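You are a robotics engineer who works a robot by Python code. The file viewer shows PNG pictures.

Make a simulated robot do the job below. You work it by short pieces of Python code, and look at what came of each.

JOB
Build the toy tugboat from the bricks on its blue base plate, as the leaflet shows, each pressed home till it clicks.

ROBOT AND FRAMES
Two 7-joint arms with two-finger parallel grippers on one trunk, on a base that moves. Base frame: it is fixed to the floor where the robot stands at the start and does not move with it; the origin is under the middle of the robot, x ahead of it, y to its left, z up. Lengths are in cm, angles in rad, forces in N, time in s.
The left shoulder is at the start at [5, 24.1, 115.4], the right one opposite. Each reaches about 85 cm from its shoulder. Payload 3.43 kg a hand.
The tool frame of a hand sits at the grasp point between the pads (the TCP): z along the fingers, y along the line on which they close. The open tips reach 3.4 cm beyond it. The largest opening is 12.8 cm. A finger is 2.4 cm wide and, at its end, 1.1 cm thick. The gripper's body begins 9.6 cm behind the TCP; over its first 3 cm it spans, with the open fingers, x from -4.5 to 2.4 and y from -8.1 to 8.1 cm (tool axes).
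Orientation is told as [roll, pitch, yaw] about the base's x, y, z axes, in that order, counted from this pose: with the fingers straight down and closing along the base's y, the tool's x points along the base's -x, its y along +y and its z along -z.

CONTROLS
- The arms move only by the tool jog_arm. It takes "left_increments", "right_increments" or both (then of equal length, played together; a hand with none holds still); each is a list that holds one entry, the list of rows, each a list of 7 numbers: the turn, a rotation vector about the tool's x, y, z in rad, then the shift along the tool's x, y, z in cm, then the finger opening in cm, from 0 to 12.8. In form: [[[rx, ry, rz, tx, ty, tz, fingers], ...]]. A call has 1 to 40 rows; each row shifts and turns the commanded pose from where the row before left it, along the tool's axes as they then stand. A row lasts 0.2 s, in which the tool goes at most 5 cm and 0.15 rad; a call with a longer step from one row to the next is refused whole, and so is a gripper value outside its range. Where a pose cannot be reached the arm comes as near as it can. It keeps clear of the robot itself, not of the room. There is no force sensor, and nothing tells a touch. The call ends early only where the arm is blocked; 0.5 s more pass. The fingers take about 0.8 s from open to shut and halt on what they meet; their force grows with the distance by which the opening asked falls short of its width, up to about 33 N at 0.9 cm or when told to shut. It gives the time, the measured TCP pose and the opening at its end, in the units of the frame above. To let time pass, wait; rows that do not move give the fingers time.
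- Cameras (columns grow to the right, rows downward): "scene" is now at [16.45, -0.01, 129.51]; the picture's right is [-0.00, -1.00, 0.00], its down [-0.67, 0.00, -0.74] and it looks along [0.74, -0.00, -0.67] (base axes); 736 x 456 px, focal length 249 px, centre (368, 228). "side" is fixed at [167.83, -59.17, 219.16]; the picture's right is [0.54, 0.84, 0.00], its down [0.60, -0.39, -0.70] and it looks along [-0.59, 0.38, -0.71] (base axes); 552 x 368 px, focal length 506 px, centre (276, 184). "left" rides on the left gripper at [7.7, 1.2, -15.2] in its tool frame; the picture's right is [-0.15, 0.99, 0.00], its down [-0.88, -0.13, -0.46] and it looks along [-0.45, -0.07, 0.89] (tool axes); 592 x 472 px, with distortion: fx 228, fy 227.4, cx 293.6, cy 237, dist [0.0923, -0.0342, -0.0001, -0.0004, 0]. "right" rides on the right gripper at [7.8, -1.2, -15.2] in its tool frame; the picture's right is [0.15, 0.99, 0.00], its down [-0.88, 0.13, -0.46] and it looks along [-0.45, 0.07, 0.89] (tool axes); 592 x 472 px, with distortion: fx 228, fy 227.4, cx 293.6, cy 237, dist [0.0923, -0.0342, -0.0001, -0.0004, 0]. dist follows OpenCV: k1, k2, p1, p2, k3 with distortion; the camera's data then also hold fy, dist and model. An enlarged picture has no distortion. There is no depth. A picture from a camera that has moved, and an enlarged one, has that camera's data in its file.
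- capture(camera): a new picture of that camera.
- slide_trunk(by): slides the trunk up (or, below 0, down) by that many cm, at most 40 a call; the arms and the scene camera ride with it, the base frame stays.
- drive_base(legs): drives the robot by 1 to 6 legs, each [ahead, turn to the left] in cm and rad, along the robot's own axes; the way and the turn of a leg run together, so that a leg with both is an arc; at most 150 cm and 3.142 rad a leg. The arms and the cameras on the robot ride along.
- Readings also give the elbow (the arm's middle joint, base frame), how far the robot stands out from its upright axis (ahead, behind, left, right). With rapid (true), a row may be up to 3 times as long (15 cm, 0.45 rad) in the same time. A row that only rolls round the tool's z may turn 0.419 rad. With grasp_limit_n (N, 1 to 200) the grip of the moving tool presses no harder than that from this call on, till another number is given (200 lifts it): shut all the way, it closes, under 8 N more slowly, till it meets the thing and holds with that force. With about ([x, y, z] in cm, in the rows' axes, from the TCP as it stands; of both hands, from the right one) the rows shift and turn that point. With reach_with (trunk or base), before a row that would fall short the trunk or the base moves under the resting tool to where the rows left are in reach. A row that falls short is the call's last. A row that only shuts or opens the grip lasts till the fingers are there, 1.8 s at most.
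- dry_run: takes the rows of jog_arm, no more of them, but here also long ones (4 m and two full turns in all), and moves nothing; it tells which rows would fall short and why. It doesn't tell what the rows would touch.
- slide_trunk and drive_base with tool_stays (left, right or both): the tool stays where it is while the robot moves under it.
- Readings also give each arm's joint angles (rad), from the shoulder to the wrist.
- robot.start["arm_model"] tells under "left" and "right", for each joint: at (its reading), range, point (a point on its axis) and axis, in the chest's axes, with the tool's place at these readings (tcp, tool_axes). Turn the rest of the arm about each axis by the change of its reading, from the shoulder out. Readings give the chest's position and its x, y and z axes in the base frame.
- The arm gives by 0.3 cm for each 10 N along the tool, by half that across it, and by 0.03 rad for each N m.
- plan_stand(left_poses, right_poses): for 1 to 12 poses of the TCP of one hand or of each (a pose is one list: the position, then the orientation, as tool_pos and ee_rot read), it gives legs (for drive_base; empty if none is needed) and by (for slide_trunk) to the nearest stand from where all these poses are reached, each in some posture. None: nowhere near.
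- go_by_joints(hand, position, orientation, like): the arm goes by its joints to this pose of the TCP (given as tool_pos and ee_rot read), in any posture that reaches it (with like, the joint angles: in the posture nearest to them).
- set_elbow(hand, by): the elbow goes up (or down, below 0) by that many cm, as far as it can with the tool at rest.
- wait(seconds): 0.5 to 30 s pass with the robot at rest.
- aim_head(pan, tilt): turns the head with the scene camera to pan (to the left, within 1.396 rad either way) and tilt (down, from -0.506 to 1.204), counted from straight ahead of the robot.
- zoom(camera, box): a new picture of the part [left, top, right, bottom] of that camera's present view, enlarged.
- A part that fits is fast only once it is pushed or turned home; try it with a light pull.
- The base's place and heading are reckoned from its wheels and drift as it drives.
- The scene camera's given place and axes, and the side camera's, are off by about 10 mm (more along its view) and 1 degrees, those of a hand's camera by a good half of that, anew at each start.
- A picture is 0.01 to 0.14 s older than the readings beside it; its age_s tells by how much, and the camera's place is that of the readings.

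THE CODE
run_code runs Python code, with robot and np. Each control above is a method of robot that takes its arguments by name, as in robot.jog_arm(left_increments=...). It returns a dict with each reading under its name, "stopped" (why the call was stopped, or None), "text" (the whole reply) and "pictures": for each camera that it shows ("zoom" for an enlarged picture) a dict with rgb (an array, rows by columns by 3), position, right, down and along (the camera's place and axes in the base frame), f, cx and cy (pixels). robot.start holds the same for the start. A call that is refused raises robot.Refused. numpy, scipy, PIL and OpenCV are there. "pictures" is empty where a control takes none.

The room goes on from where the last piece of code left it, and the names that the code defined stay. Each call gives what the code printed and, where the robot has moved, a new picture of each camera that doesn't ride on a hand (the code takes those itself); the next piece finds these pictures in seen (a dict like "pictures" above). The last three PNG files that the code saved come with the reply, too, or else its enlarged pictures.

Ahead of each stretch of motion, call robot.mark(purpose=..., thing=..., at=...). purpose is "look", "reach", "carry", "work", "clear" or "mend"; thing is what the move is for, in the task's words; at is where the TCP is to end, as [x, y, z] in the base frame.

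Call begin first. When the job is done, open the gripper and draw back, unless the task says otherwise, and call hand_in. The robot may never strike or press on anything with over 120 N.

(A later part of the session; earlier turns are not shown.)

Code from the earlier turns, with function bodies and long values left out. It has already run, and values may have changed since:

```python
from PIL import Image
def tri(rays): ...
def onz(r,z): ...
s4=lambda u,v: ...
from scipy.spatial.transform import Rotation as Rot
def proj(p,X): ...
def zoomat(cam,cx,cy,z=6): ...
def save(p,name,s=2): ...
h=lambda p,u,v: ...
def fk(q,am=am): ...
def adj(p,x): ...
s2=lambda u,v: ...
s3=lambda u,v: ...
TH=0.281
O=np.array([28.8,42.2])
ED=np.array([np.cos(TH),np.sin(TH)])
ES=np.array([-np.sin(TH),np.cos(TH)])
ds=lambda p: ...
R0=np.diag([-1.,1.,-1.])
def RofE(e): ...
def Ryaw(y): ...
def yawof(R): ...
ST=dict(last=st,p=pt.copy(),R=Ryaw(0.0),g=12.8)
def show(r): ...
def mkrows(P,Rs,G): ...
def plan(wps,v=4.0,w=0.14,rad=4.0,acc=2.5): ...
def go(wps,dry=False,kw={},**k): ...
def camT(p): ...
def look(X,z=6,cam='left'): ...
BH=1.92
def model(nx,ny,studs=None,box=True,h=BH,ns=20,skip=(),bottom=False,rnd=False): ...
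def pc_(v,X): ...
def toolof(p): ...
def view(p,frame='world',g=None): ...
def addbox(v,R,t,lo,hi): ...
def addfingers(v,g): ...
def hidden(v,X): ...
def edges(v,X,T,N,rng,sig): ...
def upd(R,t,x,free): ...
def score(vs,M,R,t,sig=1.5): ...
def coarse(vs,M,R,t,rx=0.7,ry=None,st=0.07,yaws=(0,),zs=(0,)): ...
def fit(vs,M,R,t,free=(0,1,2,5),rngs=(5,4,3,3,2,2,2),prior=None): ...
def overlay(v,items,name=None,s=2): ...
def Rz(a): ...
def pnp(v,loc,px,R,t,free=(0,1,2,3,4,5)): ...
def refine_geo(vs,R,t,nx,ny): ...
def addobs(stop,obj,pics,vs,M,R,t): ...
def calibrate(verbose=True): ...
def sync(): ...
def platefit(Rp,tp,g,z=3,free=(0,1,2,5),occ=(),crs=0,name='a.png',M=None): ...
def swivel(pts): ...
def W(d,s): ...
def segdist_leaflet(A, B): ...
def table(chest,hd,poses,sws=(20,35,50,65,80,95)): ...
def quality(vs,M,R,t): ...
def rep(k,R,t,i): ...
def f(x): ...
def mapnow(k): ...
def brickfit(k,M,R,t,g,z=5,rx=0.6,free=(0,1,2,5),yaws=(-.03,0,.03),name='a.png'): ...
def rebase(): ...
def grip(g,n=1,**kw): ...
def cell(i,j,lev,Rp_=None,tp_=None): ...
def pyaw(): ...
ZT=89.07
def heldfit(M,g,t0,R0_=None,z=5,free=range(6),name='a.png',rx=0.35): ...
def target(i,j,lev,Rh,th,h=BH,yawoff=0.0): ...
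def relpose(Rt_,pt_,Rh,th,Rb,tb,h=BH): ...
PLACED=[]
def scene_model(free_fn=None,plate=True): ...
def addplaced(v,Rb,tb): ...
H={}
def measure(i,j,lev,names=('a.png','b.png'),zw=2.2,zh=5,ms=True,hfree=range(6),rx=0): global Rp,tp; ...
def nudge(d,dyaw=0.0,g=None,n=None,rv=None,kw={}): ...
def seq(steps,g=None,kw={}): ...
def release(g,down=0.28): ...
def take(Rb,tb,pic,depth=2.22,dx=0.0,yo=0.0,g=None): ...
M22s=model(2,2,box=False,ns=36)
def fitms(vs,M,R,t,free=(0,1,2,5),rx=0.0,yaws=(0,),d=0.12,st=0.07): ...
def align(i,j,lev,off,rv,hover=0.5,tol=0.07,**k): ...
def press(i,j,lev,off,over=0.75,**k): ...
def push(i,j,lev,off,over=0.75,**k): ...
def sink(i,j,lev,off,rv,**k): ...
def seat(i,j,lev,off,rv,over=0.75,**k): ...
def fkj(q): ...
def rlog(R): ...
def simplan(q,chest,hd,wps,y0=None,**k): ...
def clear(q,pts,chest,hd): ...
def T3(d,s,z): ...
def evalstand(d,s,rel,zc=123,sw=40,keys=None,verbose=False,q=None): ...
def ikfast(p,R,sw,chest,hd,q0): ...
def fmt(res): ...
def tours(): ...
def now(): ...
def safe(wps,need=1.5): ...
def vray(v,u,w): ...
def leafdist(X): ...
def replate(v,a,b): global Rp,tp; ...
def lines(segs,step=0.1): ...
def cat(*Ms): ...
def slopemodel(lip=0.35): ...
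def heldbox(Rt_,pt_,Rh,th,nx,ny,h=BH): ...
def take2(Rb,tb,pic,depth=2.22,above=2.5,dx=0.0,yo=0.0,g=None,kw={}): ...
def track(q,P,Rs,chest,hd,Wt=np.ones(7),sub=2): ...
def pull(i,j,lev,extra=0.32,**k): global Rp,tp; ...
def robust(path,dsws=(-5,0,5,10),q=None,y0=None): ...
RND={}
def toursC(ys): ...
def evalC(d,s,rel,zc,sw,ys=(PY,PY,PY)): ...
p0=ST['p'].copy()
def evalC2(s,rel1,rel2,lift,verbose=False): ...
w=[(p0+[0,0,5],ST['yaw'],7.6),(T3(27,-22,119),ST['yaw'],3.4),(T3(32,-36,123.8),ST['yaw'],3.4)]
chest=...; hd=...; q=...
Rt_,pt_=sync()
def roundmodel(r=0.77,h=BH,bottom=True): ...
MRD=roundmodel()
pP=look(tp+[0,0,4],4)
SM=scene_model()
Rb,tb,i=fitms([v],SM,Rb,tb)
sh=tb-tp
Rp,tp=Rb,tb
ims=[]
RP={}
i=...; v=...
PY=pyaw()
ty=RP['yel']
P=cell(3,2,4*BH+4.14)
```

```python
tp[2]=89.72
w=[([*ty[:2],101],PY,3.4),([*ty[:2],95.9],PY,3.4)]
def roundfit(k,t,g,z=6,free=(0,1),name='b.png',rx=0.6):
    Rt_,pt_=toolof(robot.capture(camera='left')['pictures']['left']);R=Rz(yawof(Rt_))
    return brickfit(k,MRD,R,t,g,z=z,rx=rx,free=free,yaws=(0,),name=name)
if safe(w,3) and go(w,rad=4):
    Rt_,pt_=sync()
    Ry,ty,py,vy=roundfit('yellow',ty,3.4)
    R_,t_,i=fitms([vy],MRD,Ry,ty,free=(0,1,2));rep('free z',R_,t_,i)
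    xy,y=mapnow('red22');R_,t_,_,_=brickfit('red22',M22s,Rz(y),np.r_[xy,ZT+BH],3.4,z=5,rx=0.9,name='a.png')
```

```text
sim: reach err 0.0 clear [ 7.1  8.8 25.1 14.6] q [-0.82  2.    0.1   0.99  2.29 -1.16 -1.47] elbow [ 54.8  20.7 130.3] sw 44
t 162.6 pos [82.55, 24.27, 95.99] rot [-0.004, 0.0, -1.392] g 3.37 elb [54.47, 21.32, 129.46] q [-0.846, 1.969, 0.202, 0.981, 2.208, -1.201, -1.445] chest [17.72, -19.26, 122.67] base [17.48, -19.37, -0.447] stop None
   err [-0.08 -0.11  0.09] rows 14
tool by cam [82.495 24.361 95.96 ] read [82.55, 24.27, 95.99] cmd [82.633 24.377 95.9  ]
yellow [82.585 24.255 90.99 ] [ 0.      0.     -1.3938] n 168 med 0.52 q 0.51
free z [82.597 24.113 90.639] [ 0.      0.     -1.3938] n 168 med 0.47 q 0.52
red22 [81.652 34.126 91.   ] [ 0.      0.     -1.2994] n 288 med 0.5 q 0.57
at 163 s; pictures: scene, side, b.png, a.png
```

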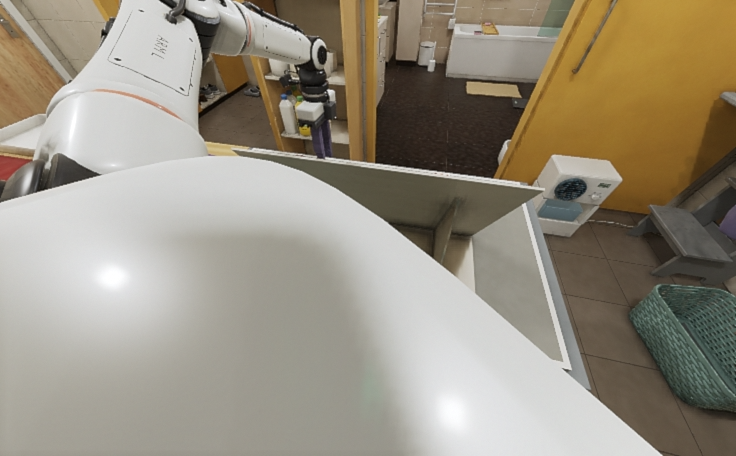

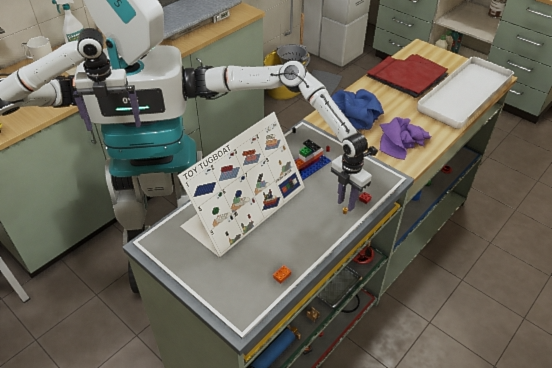

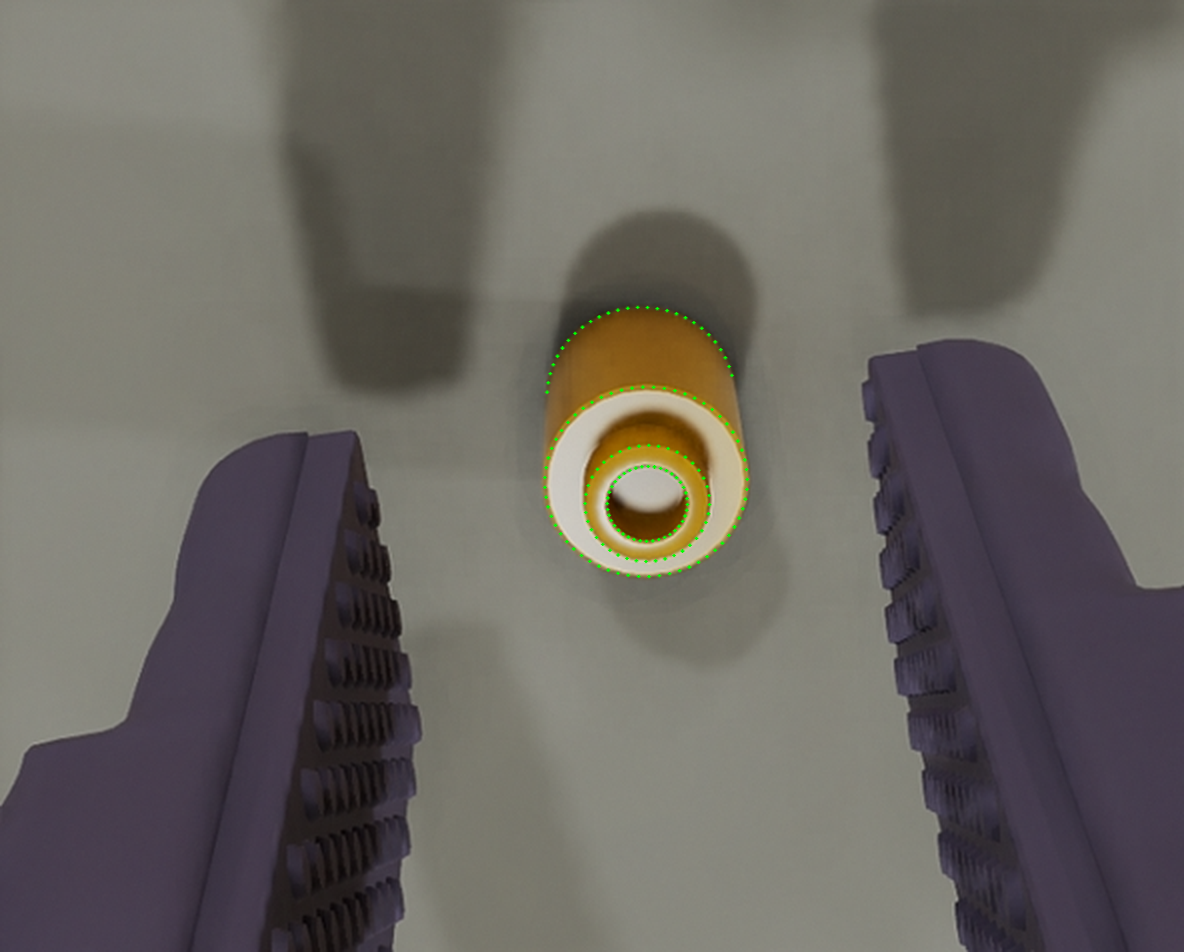

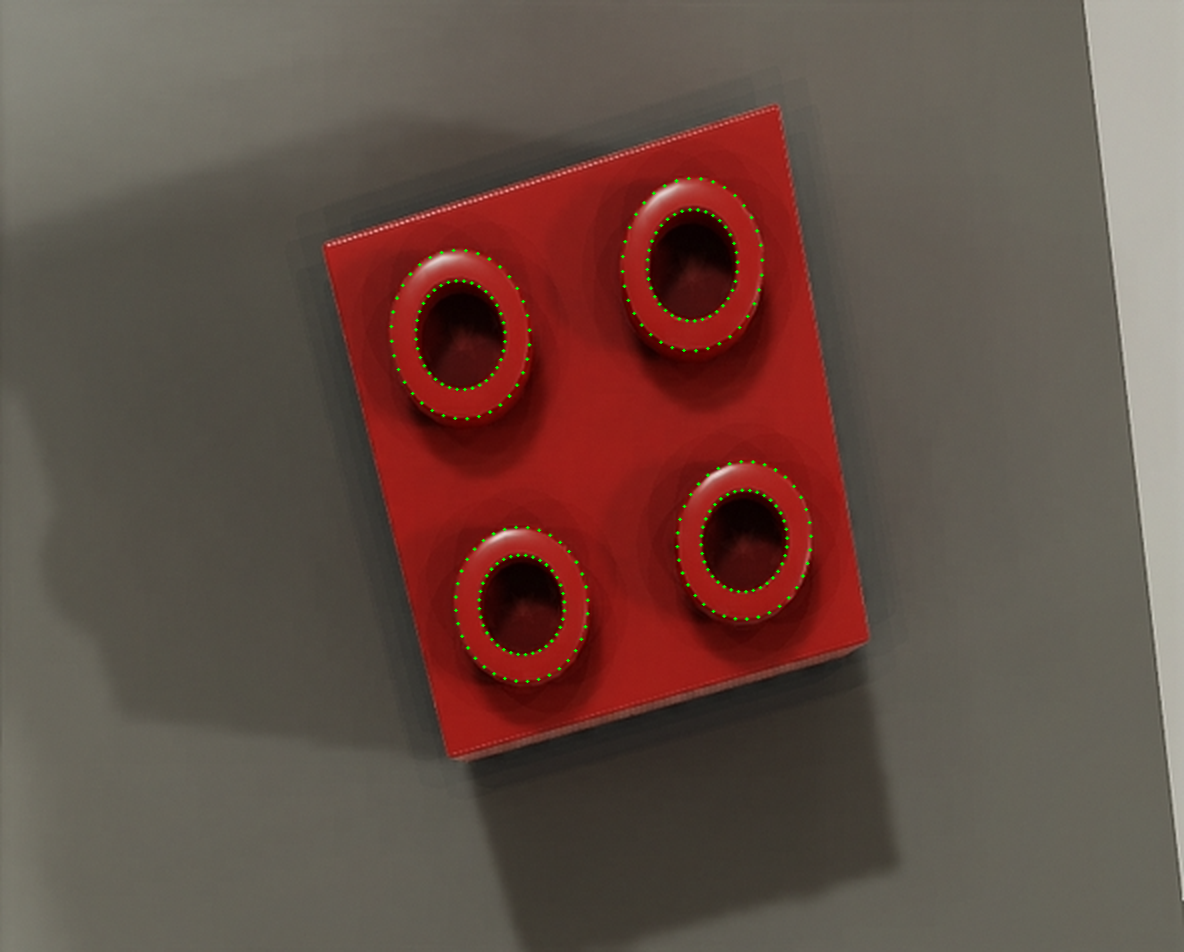

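```python
MRD=roundmodel(0.76)
R22,t22=R_,t_
take(Ry,ty,py,depth=2.18)
R_,t_,p22,_=brickfit('red22',M22s,R22,t22,1.6,z=4,rx=0.2,name=None)
Rt_,pt_=toolof(p22);print('depth by spare',pt_[2]-t_[2],'by reading',ST['last']['left_tool_pos'][2]-90.99,'by cam',pt_[2]-90.99)
dep=0.5*(pt_[2]-t_[2])+0.25*(ST['last']['left_tool_pos'][2]-90.99+pt_[2]-90.99)
Rh,th,ph,vh=heldfit(MRD,1.55,[0,0,dep],z=6,name='b.png',free=(0,1))
R_,t_,i=fitms([vh],MRD,Rh,th,free=(0,1,3,4));print(t_,Rot.from_matrix(R0.T@R_).as_rotvec(),i['q'])
```

```text
t 164.4 pos [82.64, 24.31, 93.32] rot [-0.004, 0.0, -1.392] g 1.47 elb [55.25, 20.59, 128.63] q [-0.963, 1.981, 0.225, 0.958, 2.265, -1.131, -1.471] chest [17.63, -19.34, 122.81] base [17.48, -19.37, -0.447] stop None
red22 [81.815 34.143 91.004] [ 0.      0.     -1.2994] n 288 med 0.49 q 0.62
depth by spare 2.235774706448808 by reading 2.3299999999999983 by cam 2.2499319637272635
held [-0.094 -0.03   2.263] rot [0. 0. 0.] 163 0.49 0.51
[-0.0964224  -0.02625771  2.26287546] [0.00381627 0.00876056 0.00000371] 0.55
at 164 s; pictures: scene, side, b.png
```

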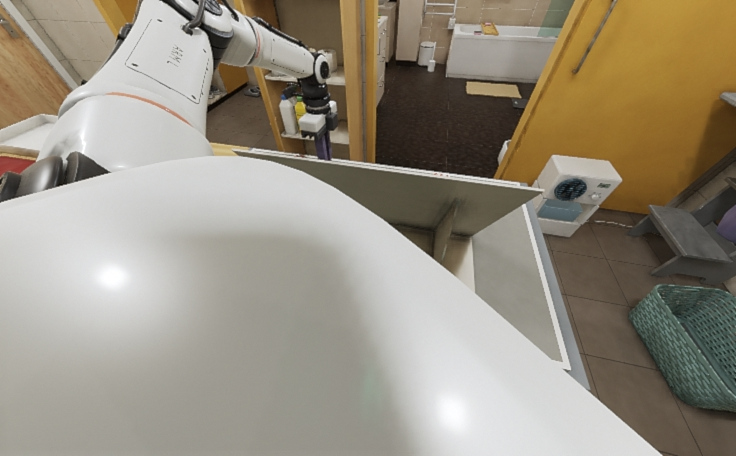

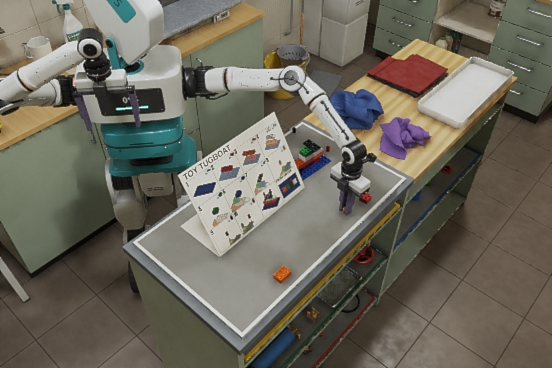

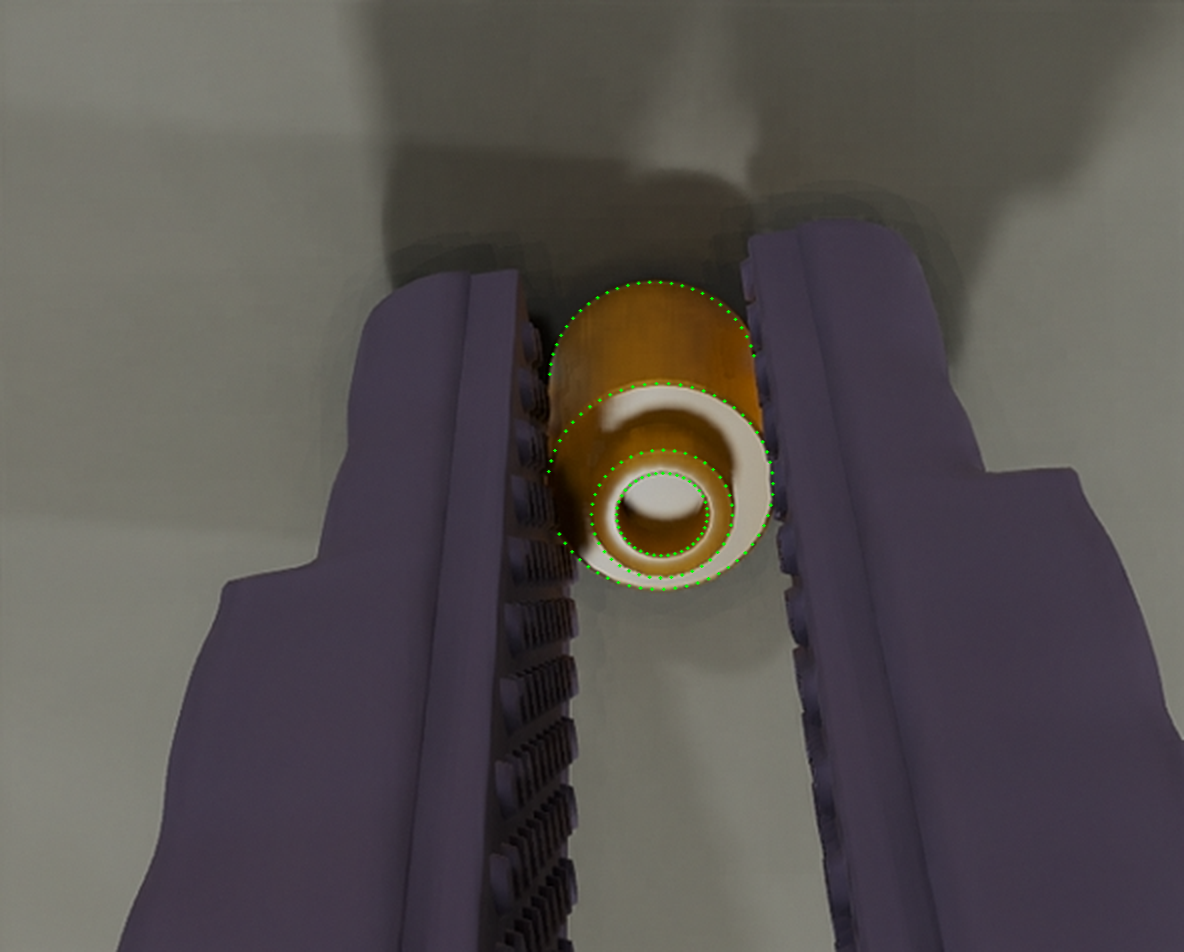

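```python
H.clear();H.update(name='yellow round brick',M=MRD,R=Rh,t=th,nx=1,ny=1,h=BH,yo=0)
pT,RT=target(3,2,4*BH+0.95,R0,th)
robot.mark(purpose='carry',thing=H['name'],at=list(map(float,pT-[0,0,.95])))
p0=ST['p'].copy()
w=[(p0*[1,1,0]+[0,0,101],ST['yaw'],0),(T3(33,-23,105.5),pyaw(),0),(pT*[1,1,0]+[0,0,105],pyaw(),0),(pT,pyaw(),0)]
KW=dict(zh=5.0,hfree=(0,1));BIAS=np.zeros(3)
if safe(w,3) and go(w,rad=4):
    off,rv=measure(3,2,4*BH,**KW)
```

```text
sim: reach err 0.0 clear [6.3 7.8 9.6 4.5] q [ 0.61  2.42 -1.19  2.04  2.1  -1.   -1.35] elbow [ 31.3  25.1 141.4] sw 47
t 167.5 pos [57.16, 25.4, 102.67] rot [0.003, -0.003, -1.402] g 1.47 elb [30.5, 25.66, 140.08] q [0.682, 2.407, -1.201, 2.039, 2.047, -1.056, -1.325] chest [17.6, -19.41, 122.8] base [17.48, -19.37, -0.447] stop None
   err [-0.06 -0.16  0.14] rows 12
held [-0.086 -0.017  2.263] [0. 0. 0.] 167 0.53 | plate [56.04 27.65 89.75] [-0.005 -0.002  1.744] 1860 0.68
OFFSET [0.064 0.033 1.038] rot [ 0.0018  0.003  -0.0046]
at 167 s; pictures: scene, side, a.png, b.png
```

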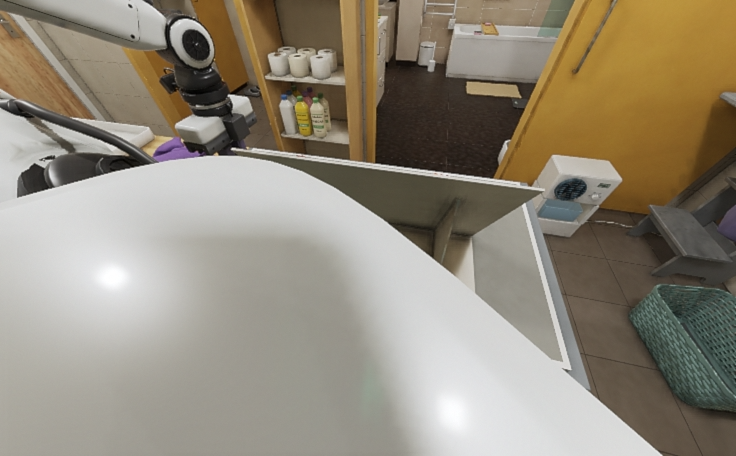

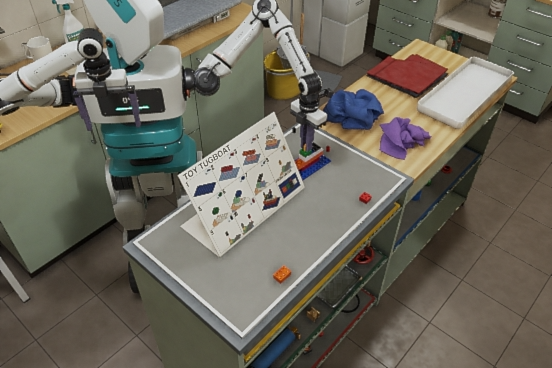

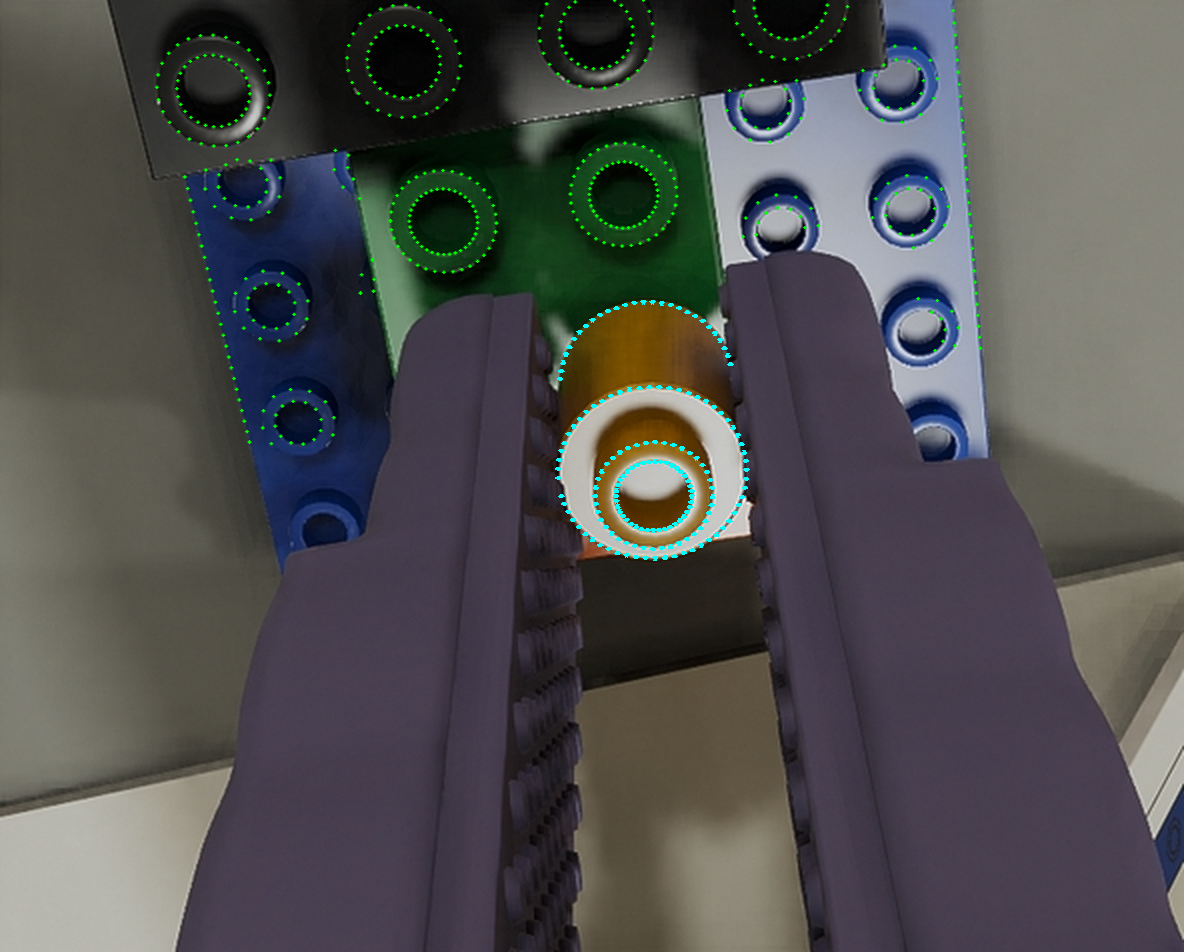

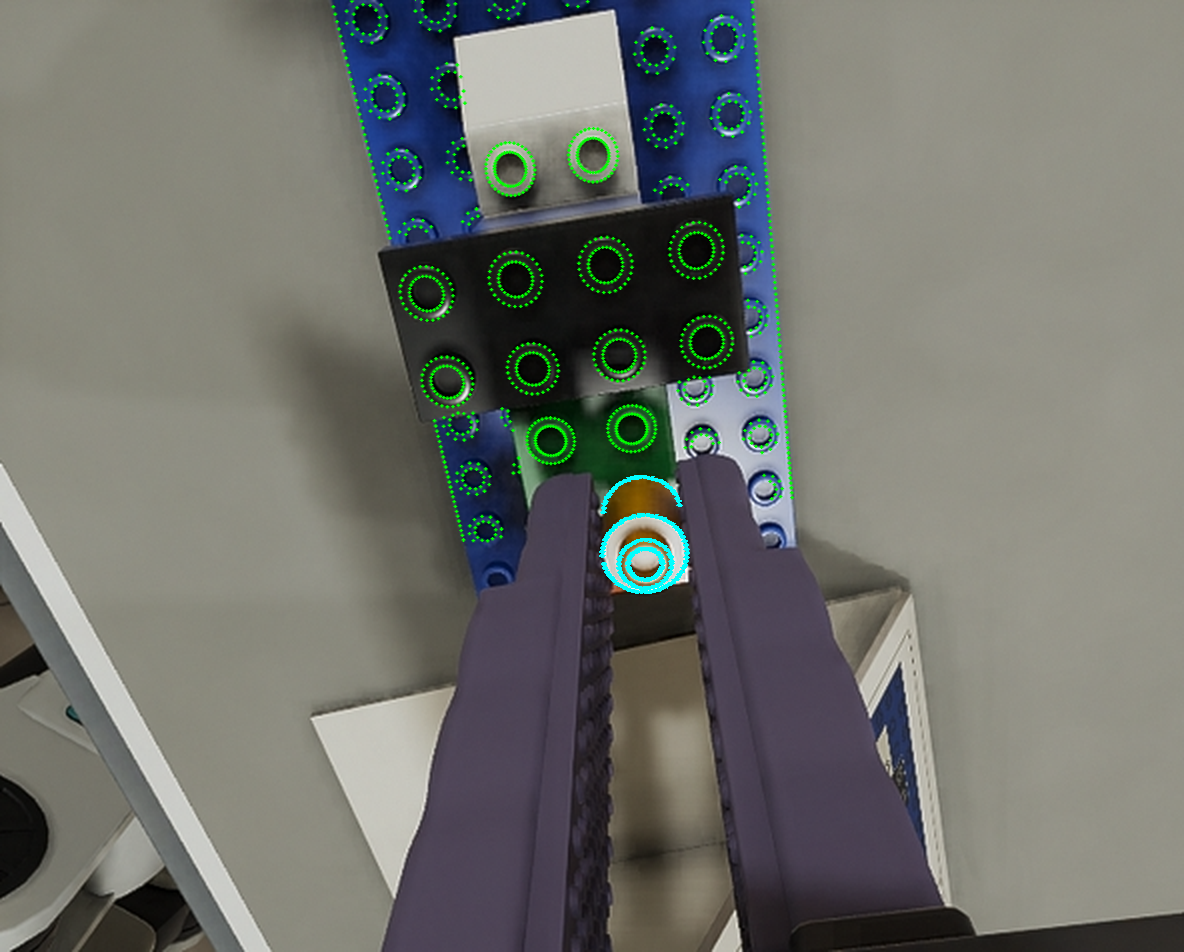

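```python
off,rv=seat(3,2,4*BH,off,rv,over=0.25,**KW)
```

```text
t 167.9 pos [57.06, 25.48, 102.13] rot [0.001, -0.003, -1.402] g 1.47 elb [30.59, 26.08, 139.83] q [0.681, 2.398, -1.213, 2.04, 2.039, -1.044, -1.318] chest [17.62, -19.39, 122.8] base [17.48, -19.37, -0.447] stop None
   err [-0.2  -0.02  0.13]
held [-0.084 -0.018  2.263] [0.    0.    0.015] 167 0.46 | plate [56.13 27.73 89.75] [-0.007 -0.     1.742] 1781 0.68
OFFSET [0.074 0.046 0.501] rot [0.0034 0.0028 0.0114]
t 168.6 pos [57.22, 25.54, 102.0] rot [0.003, -0.002, -1.402] g 1.47 elb [30.61, 26.17, 140.13] q [0.677, 2.393, -1.211, 2.039, 2.035, -1.04, -1.314] chest [17.6, -19.4, 122.8] base [17.48, -19.37, -0.447] stop None
   err [-0.1   0.11  0.18]
held [-0.086 -0.021  2.263] [0.    0.    0.015] 166 0.52 | plate [56.1  27.68 89.78] [-0.005 -0.002  1.743] 1806 0.67
OFFSET [ 0.002 -0.069  0.38 ] rot [0.0022 0.0023 0.0111]
t 169.2 pos [57.09, 25.48, 102.02] rot [0.003, -0.002, -1.402] g 1.47 elb [30.63, 25.9, 140.14] q [0.679, 2.396, -1.213, 2.042, 2.033, -1.038, -1.312] chest [17.6, -19.4, 122.8] base [17.48, -19.37, -0.447] stop None
   err [-0.16  0.06  0.2 ]
held [-0.083 -0.019  2.263] [0.    0.    0.015] 167 0.47 | plate [55.98 27.62 89.71] [-0.003 -0.001  1.744] 1780 0.67
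OFFSET [-0.02   0.007  0.375] rot [0.0023 0.0023 0.0111]
t 170.1 pos [57.2, 25.36, 101.73] rot [0.003, -0.002, -1.402] g 1.47 elb [30.59, 25.88, 140.15] q [0.677, 2.389, -1.22, 2.042, 2.028, -1.03, -1.309] chest [17.58, -19.42, 122.8] base [17.48, -19.37, -0.447] stop None
   err [-0.05 -0.06  0.33]
held [-0.085 -0.022  2.263] [0.    0.    0.015] 165 0.52 | plate [56.04 27.55 89.8 ] [-0.004 -0.     1.745] 1772 0.66
OFFSET [-0.031  0.009  0.071] rot [0.001  0.0023 0.0093]
at 170 s; pictures: scene, side, a.png
```

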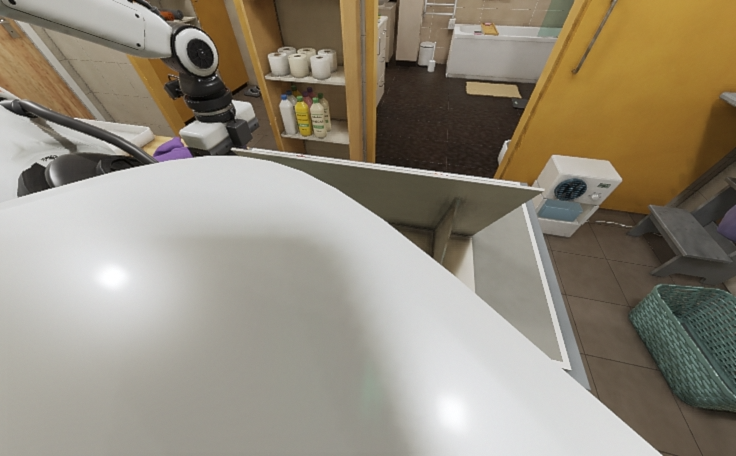

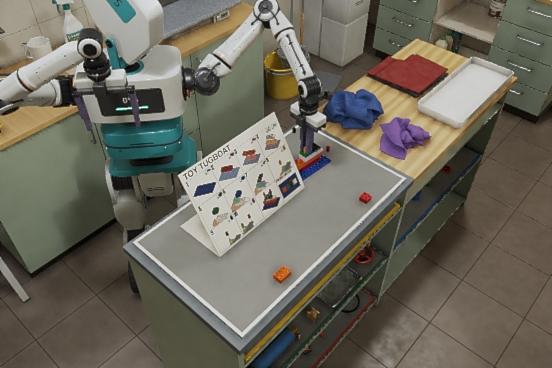

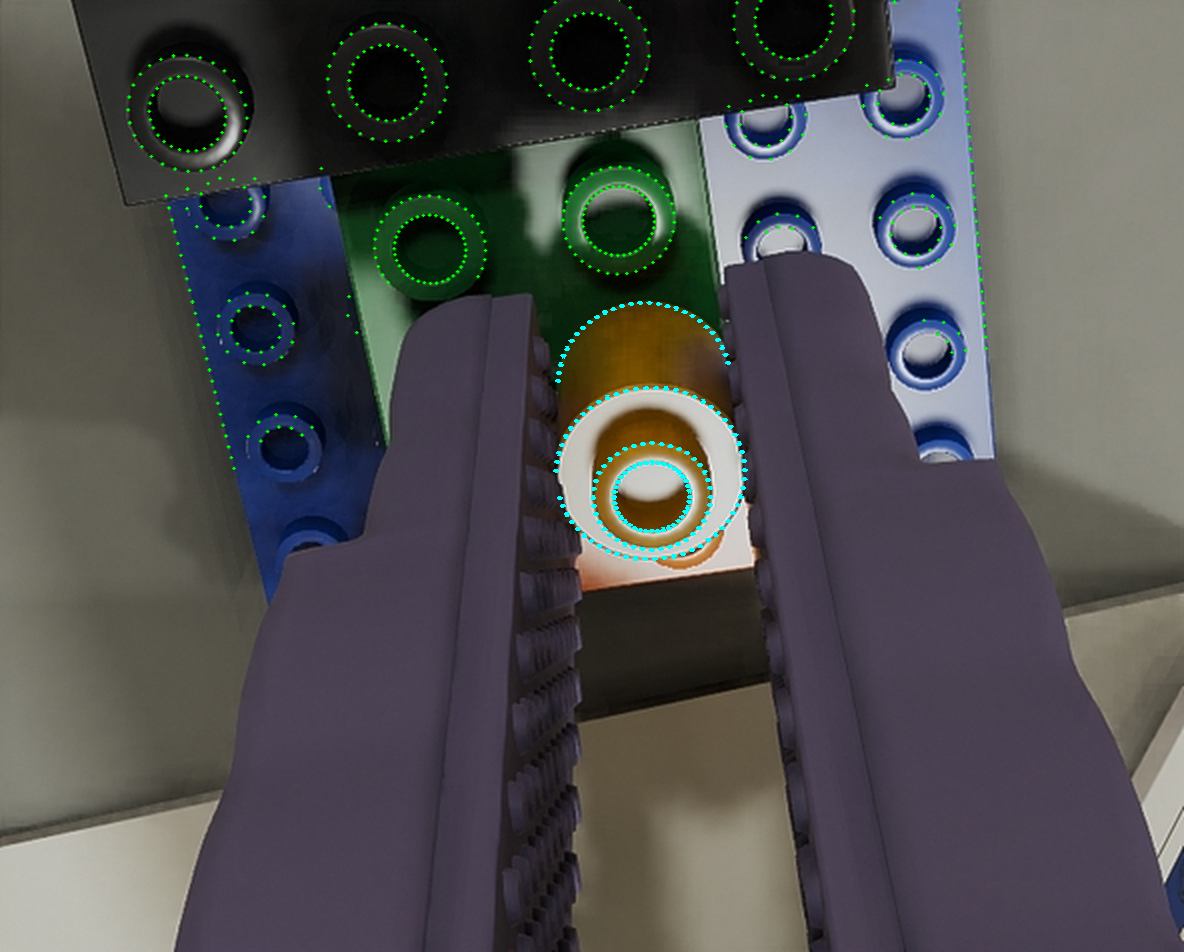

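```python
seq([[0,0,-0.13],[0,0,-0.14]])
off,rv=measure(3,2,4*BH,names=('a.png',None),**KW)
```

```text
t 170.6 pos [57.27, 25.45, 101.48] rot [0.005, -0.002, -1.402] g 1.47 elb [30.58, 26.08, 139.64] q [0.677, 2.386, -1.222, 2.042, 2.025, -1.026, -1.307] chest [17.56, -19.44, 122.81] base [17.48, -19.37, -0.447] stop None
   err [0.02 0.03 0.35]
held [-0.086 -0.022  2.263] [0.    0.    0.015] 165 0.54 | plate [56.1  27.71 89.68] [-0.006 -0.003  1.745] 1700 0.68
OFFSET [-0.041  0.007 -0.065] rot [0.0008 0.0021 0.0089]
at 171 s; pictures: scene, side, a.png
```

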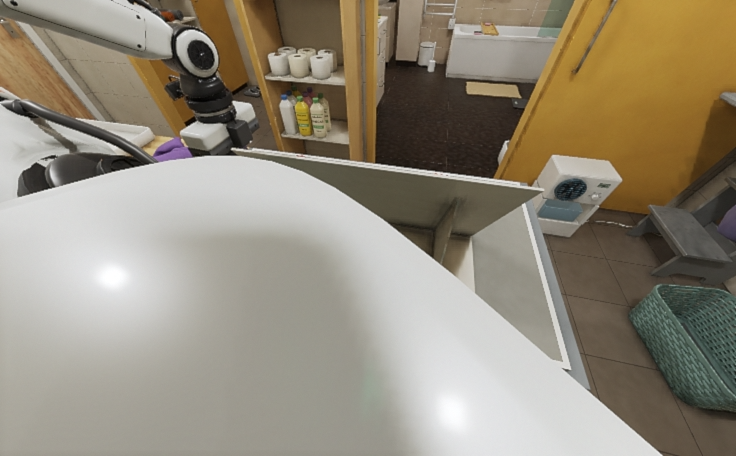

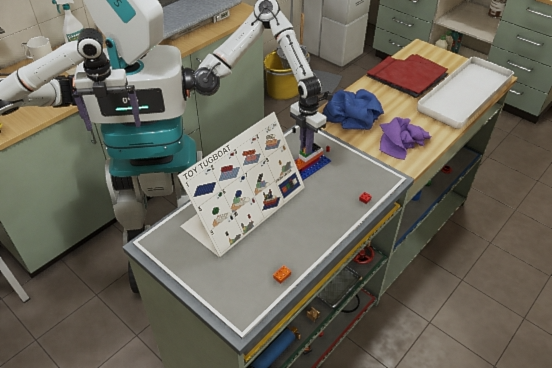

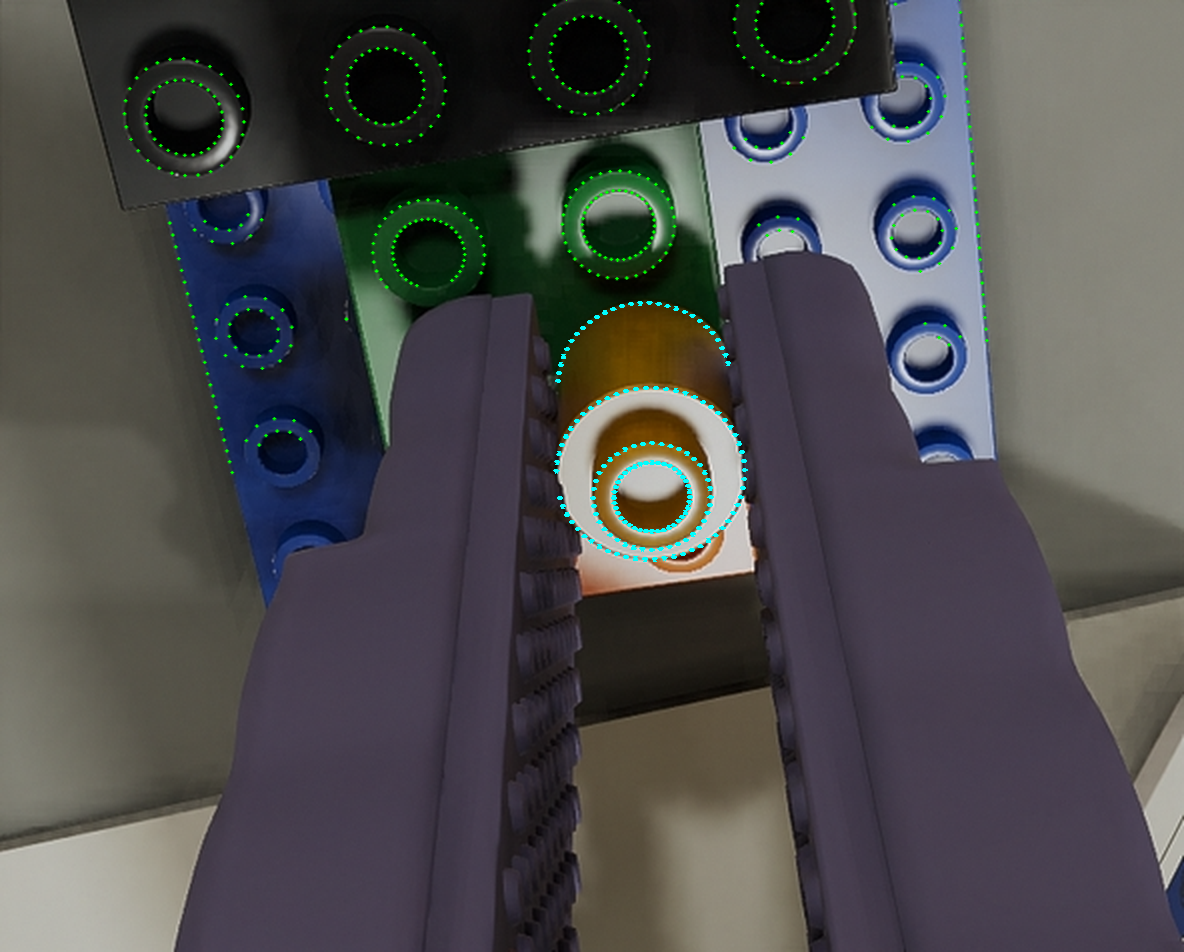

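```python
seq([[0,0,-0.2]])
off,rv=measure(3,2,4*BH,names=(None,None),**KW)
ok=pull(3,2,4*BH,extra=0.2,**KW)
```

```text
t 171.0 pos [57.28, 25.44, 101.47] rot [0.003, 0.003, -1.401] g 1.47 elb [31.13, 26.09, 139.8] q [0.675, 2.384, -1.222, 2.042, 2.023, -1.026, -1.306] chest [17.55, -19.47, 122.76] base [17.48, -19.37, -0.447] stop None
   err [0.03 0.02 0.54]
held [-0.087 -0.022  2.263] [0.    0.    0.015] 166 0.54 | plate [56.1  27.71 89.68] [-0.005 -0.003  1.745] 1737 0.67
OFFSET [-0.04   0.006 -0.067] rot [0.     0.0012 0.0088]
t 171.9 pos [57.21, 25.36, 101.78] rot [0.002, -0.002, -1.401] g 1.47 elb [31.02, 26.27, 139.81] q [0.681, 2.389, -1.218, 2.042, 2.028, -1.035, -1.311] chest [17.65, -19.34, 122.82] base [17.48, -19.37, -0.447] stop None
   err [-0.04 -0.06  0.06]
held [-0.087 -0.02   2.263] [0.    0.    0.015] 166 0.52 | plate [56.11 27.43 89.94] [-0.005  0.01   1.743] 1734 0.68
OFFSET [-0.04   0.007 -0.061] rot [ 0.0037 -0.0089  0.0112]
tool rose 0.31 plate rose 0.26 HOLDS
at 172 s; pictures: scene, side, a.png
```

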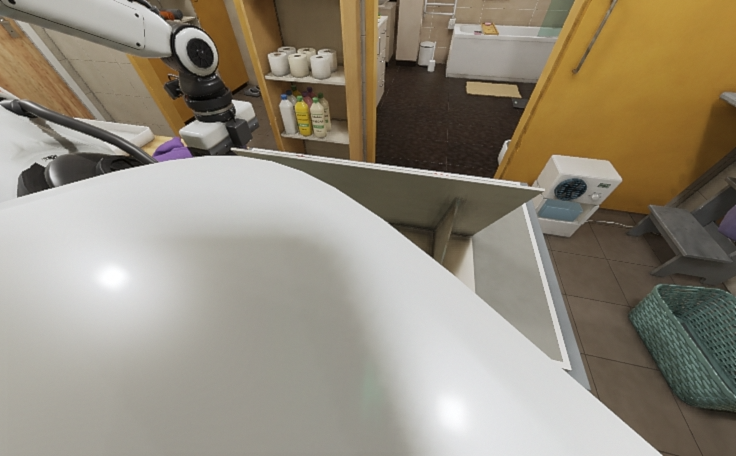

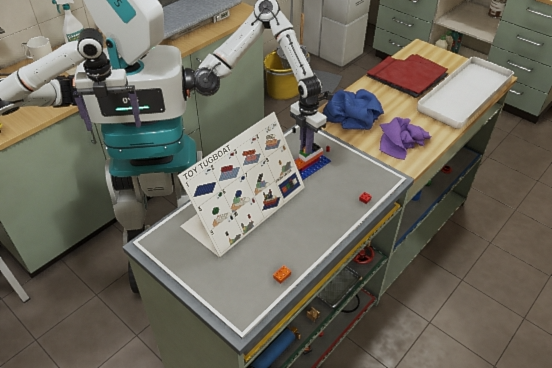

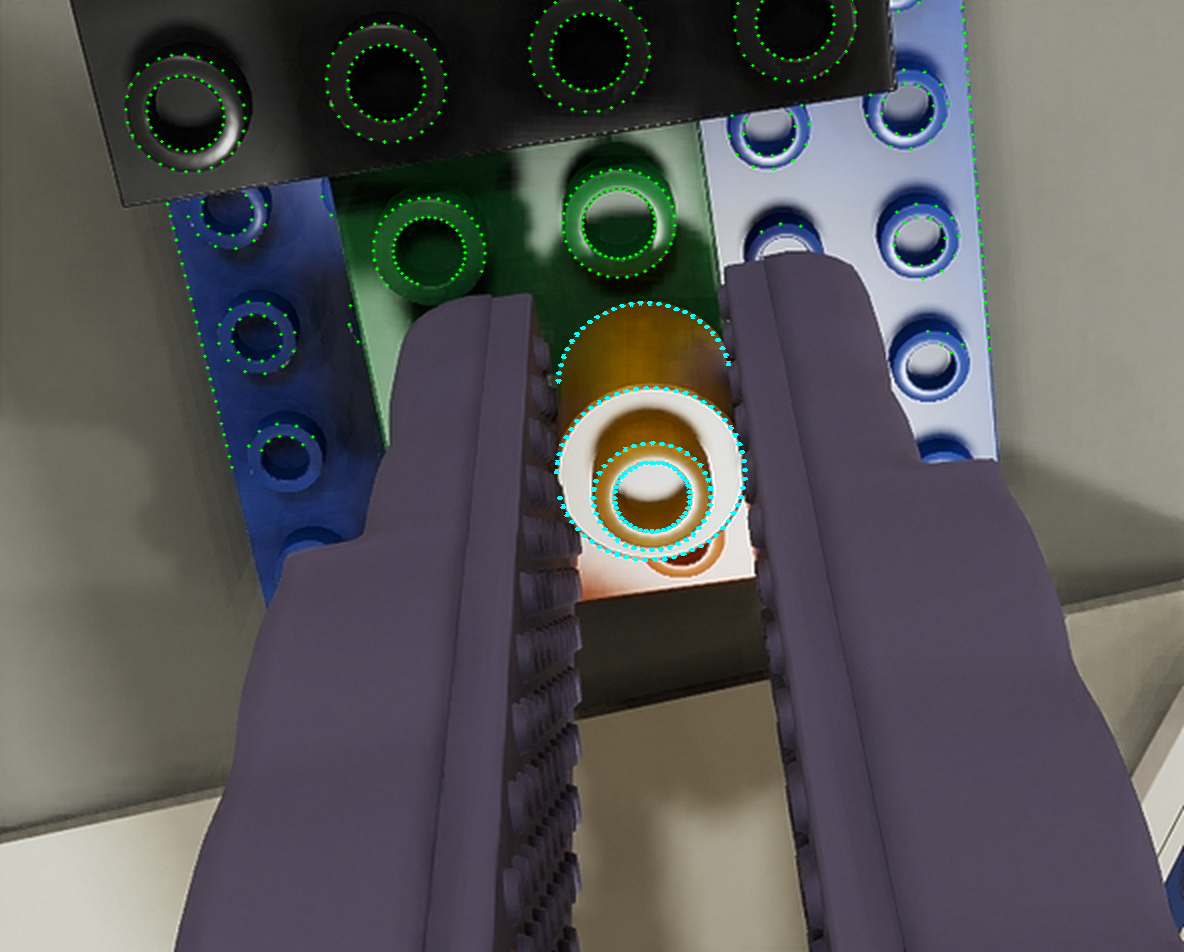

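```python
print(PLACED[-1][6][0].shape if hasattr(PLACED[-1][6],'__len__') else PLACED[-1][6])
save(robot.capture(camera='left')['pictures']['left'],'a.png')
save(robot.capture(camera='side')['pictures']['side'],'b.png')
save(robot.capture(camera='scene')['pictures']['scene'],'c.png')
```

```text
(448, 3)
at 172 s; pictures: a.png, b.png, c.png
```

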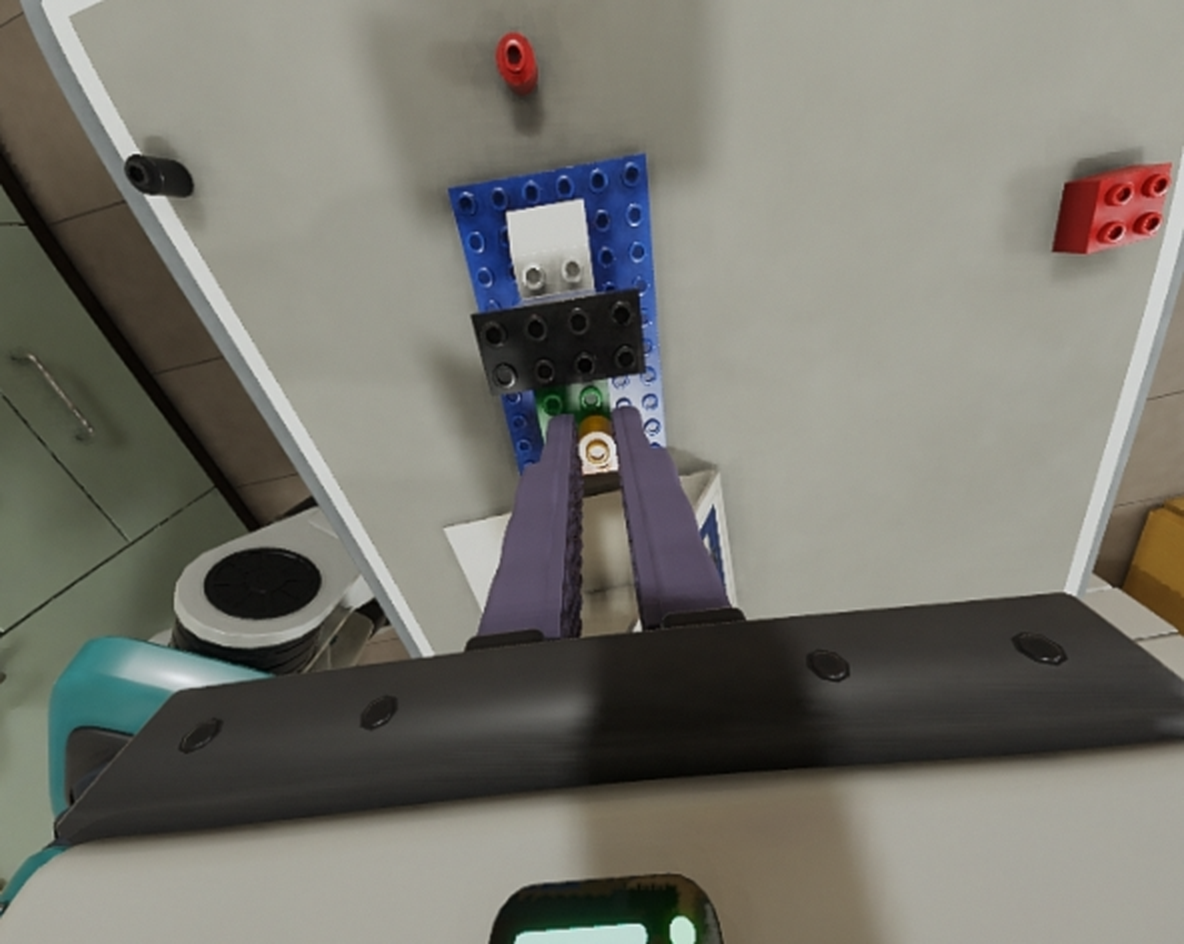

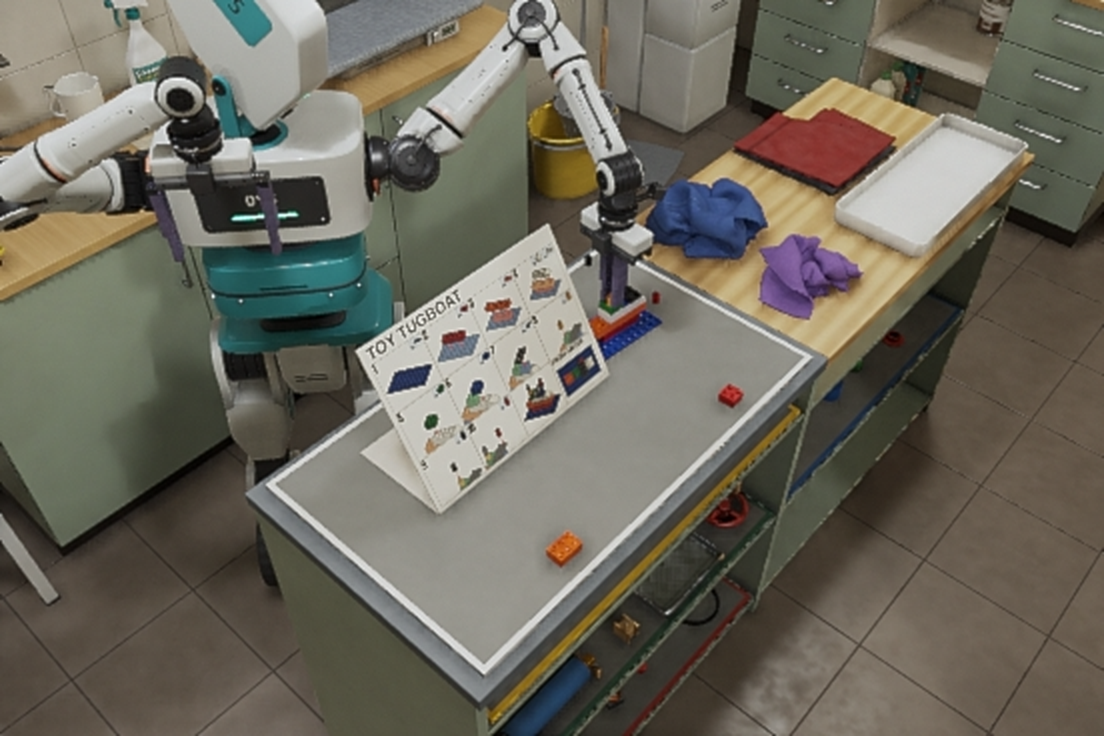

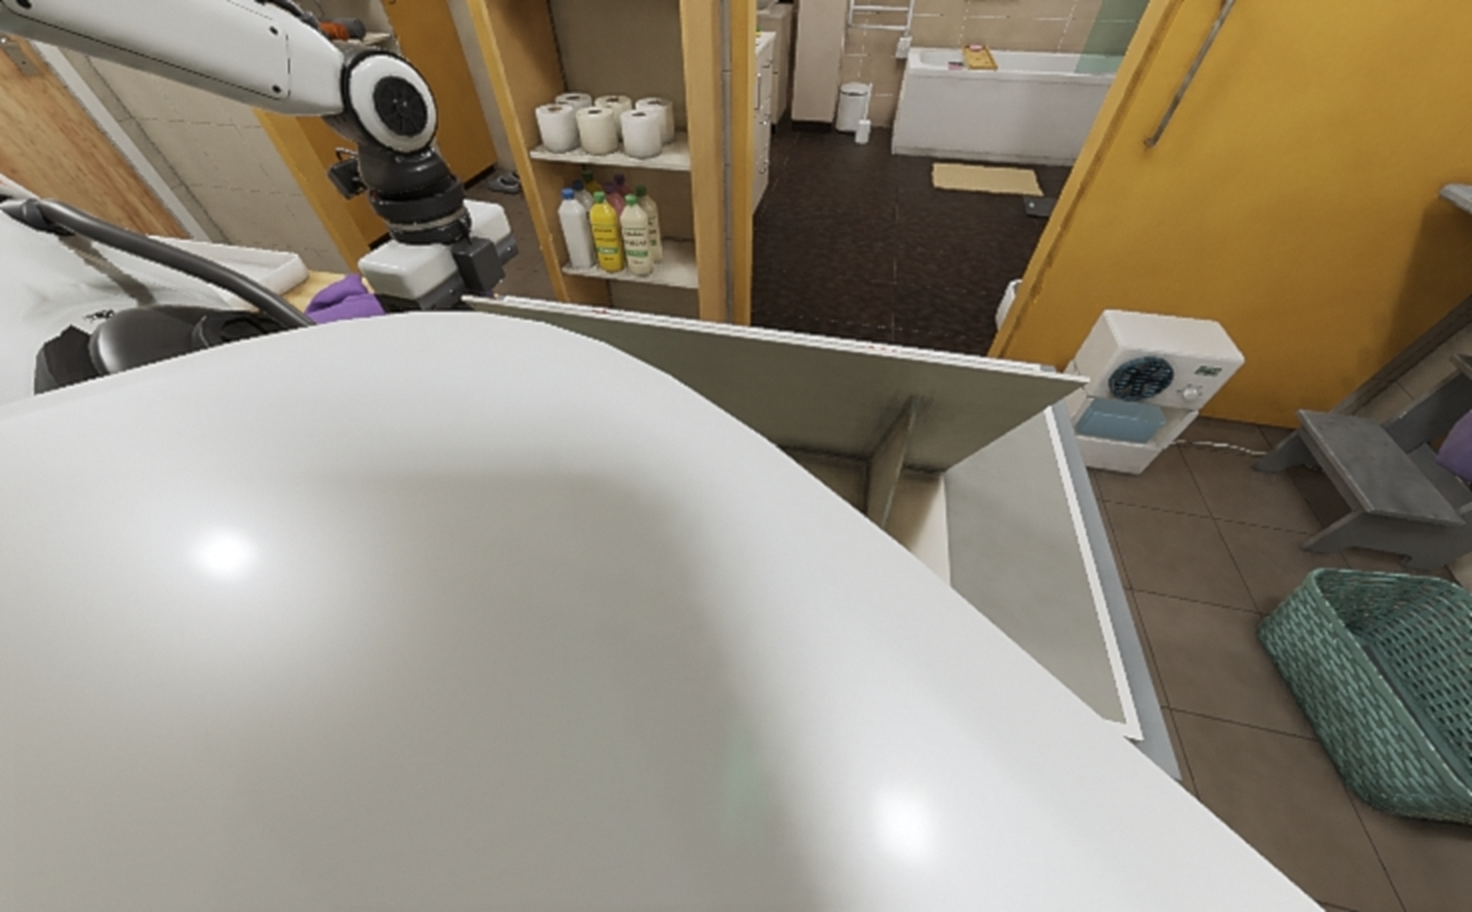

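```python
pb=look(RP['blk']-[0,0,1],4);save(pb,'a.png')
save(zoomat('side',242,335,6),'b.png')
save(zoomat('side',395,182,6),'c.png')
print(ds(RP['blk']),ds(RP['rr']),ds(tp),O,ED,ES,PY)
```

```text
[ 5.88962436 -9.67431523] [23.00404741 -9.92588601] [ 22.13850603 -21.76562632] [28.8 42.2] [0.9607786  0.27731657] [-0.27731657  0.9607786 ] -1.3981740638899374
at 172 s; pictures: a.png, b.png, c.png
```

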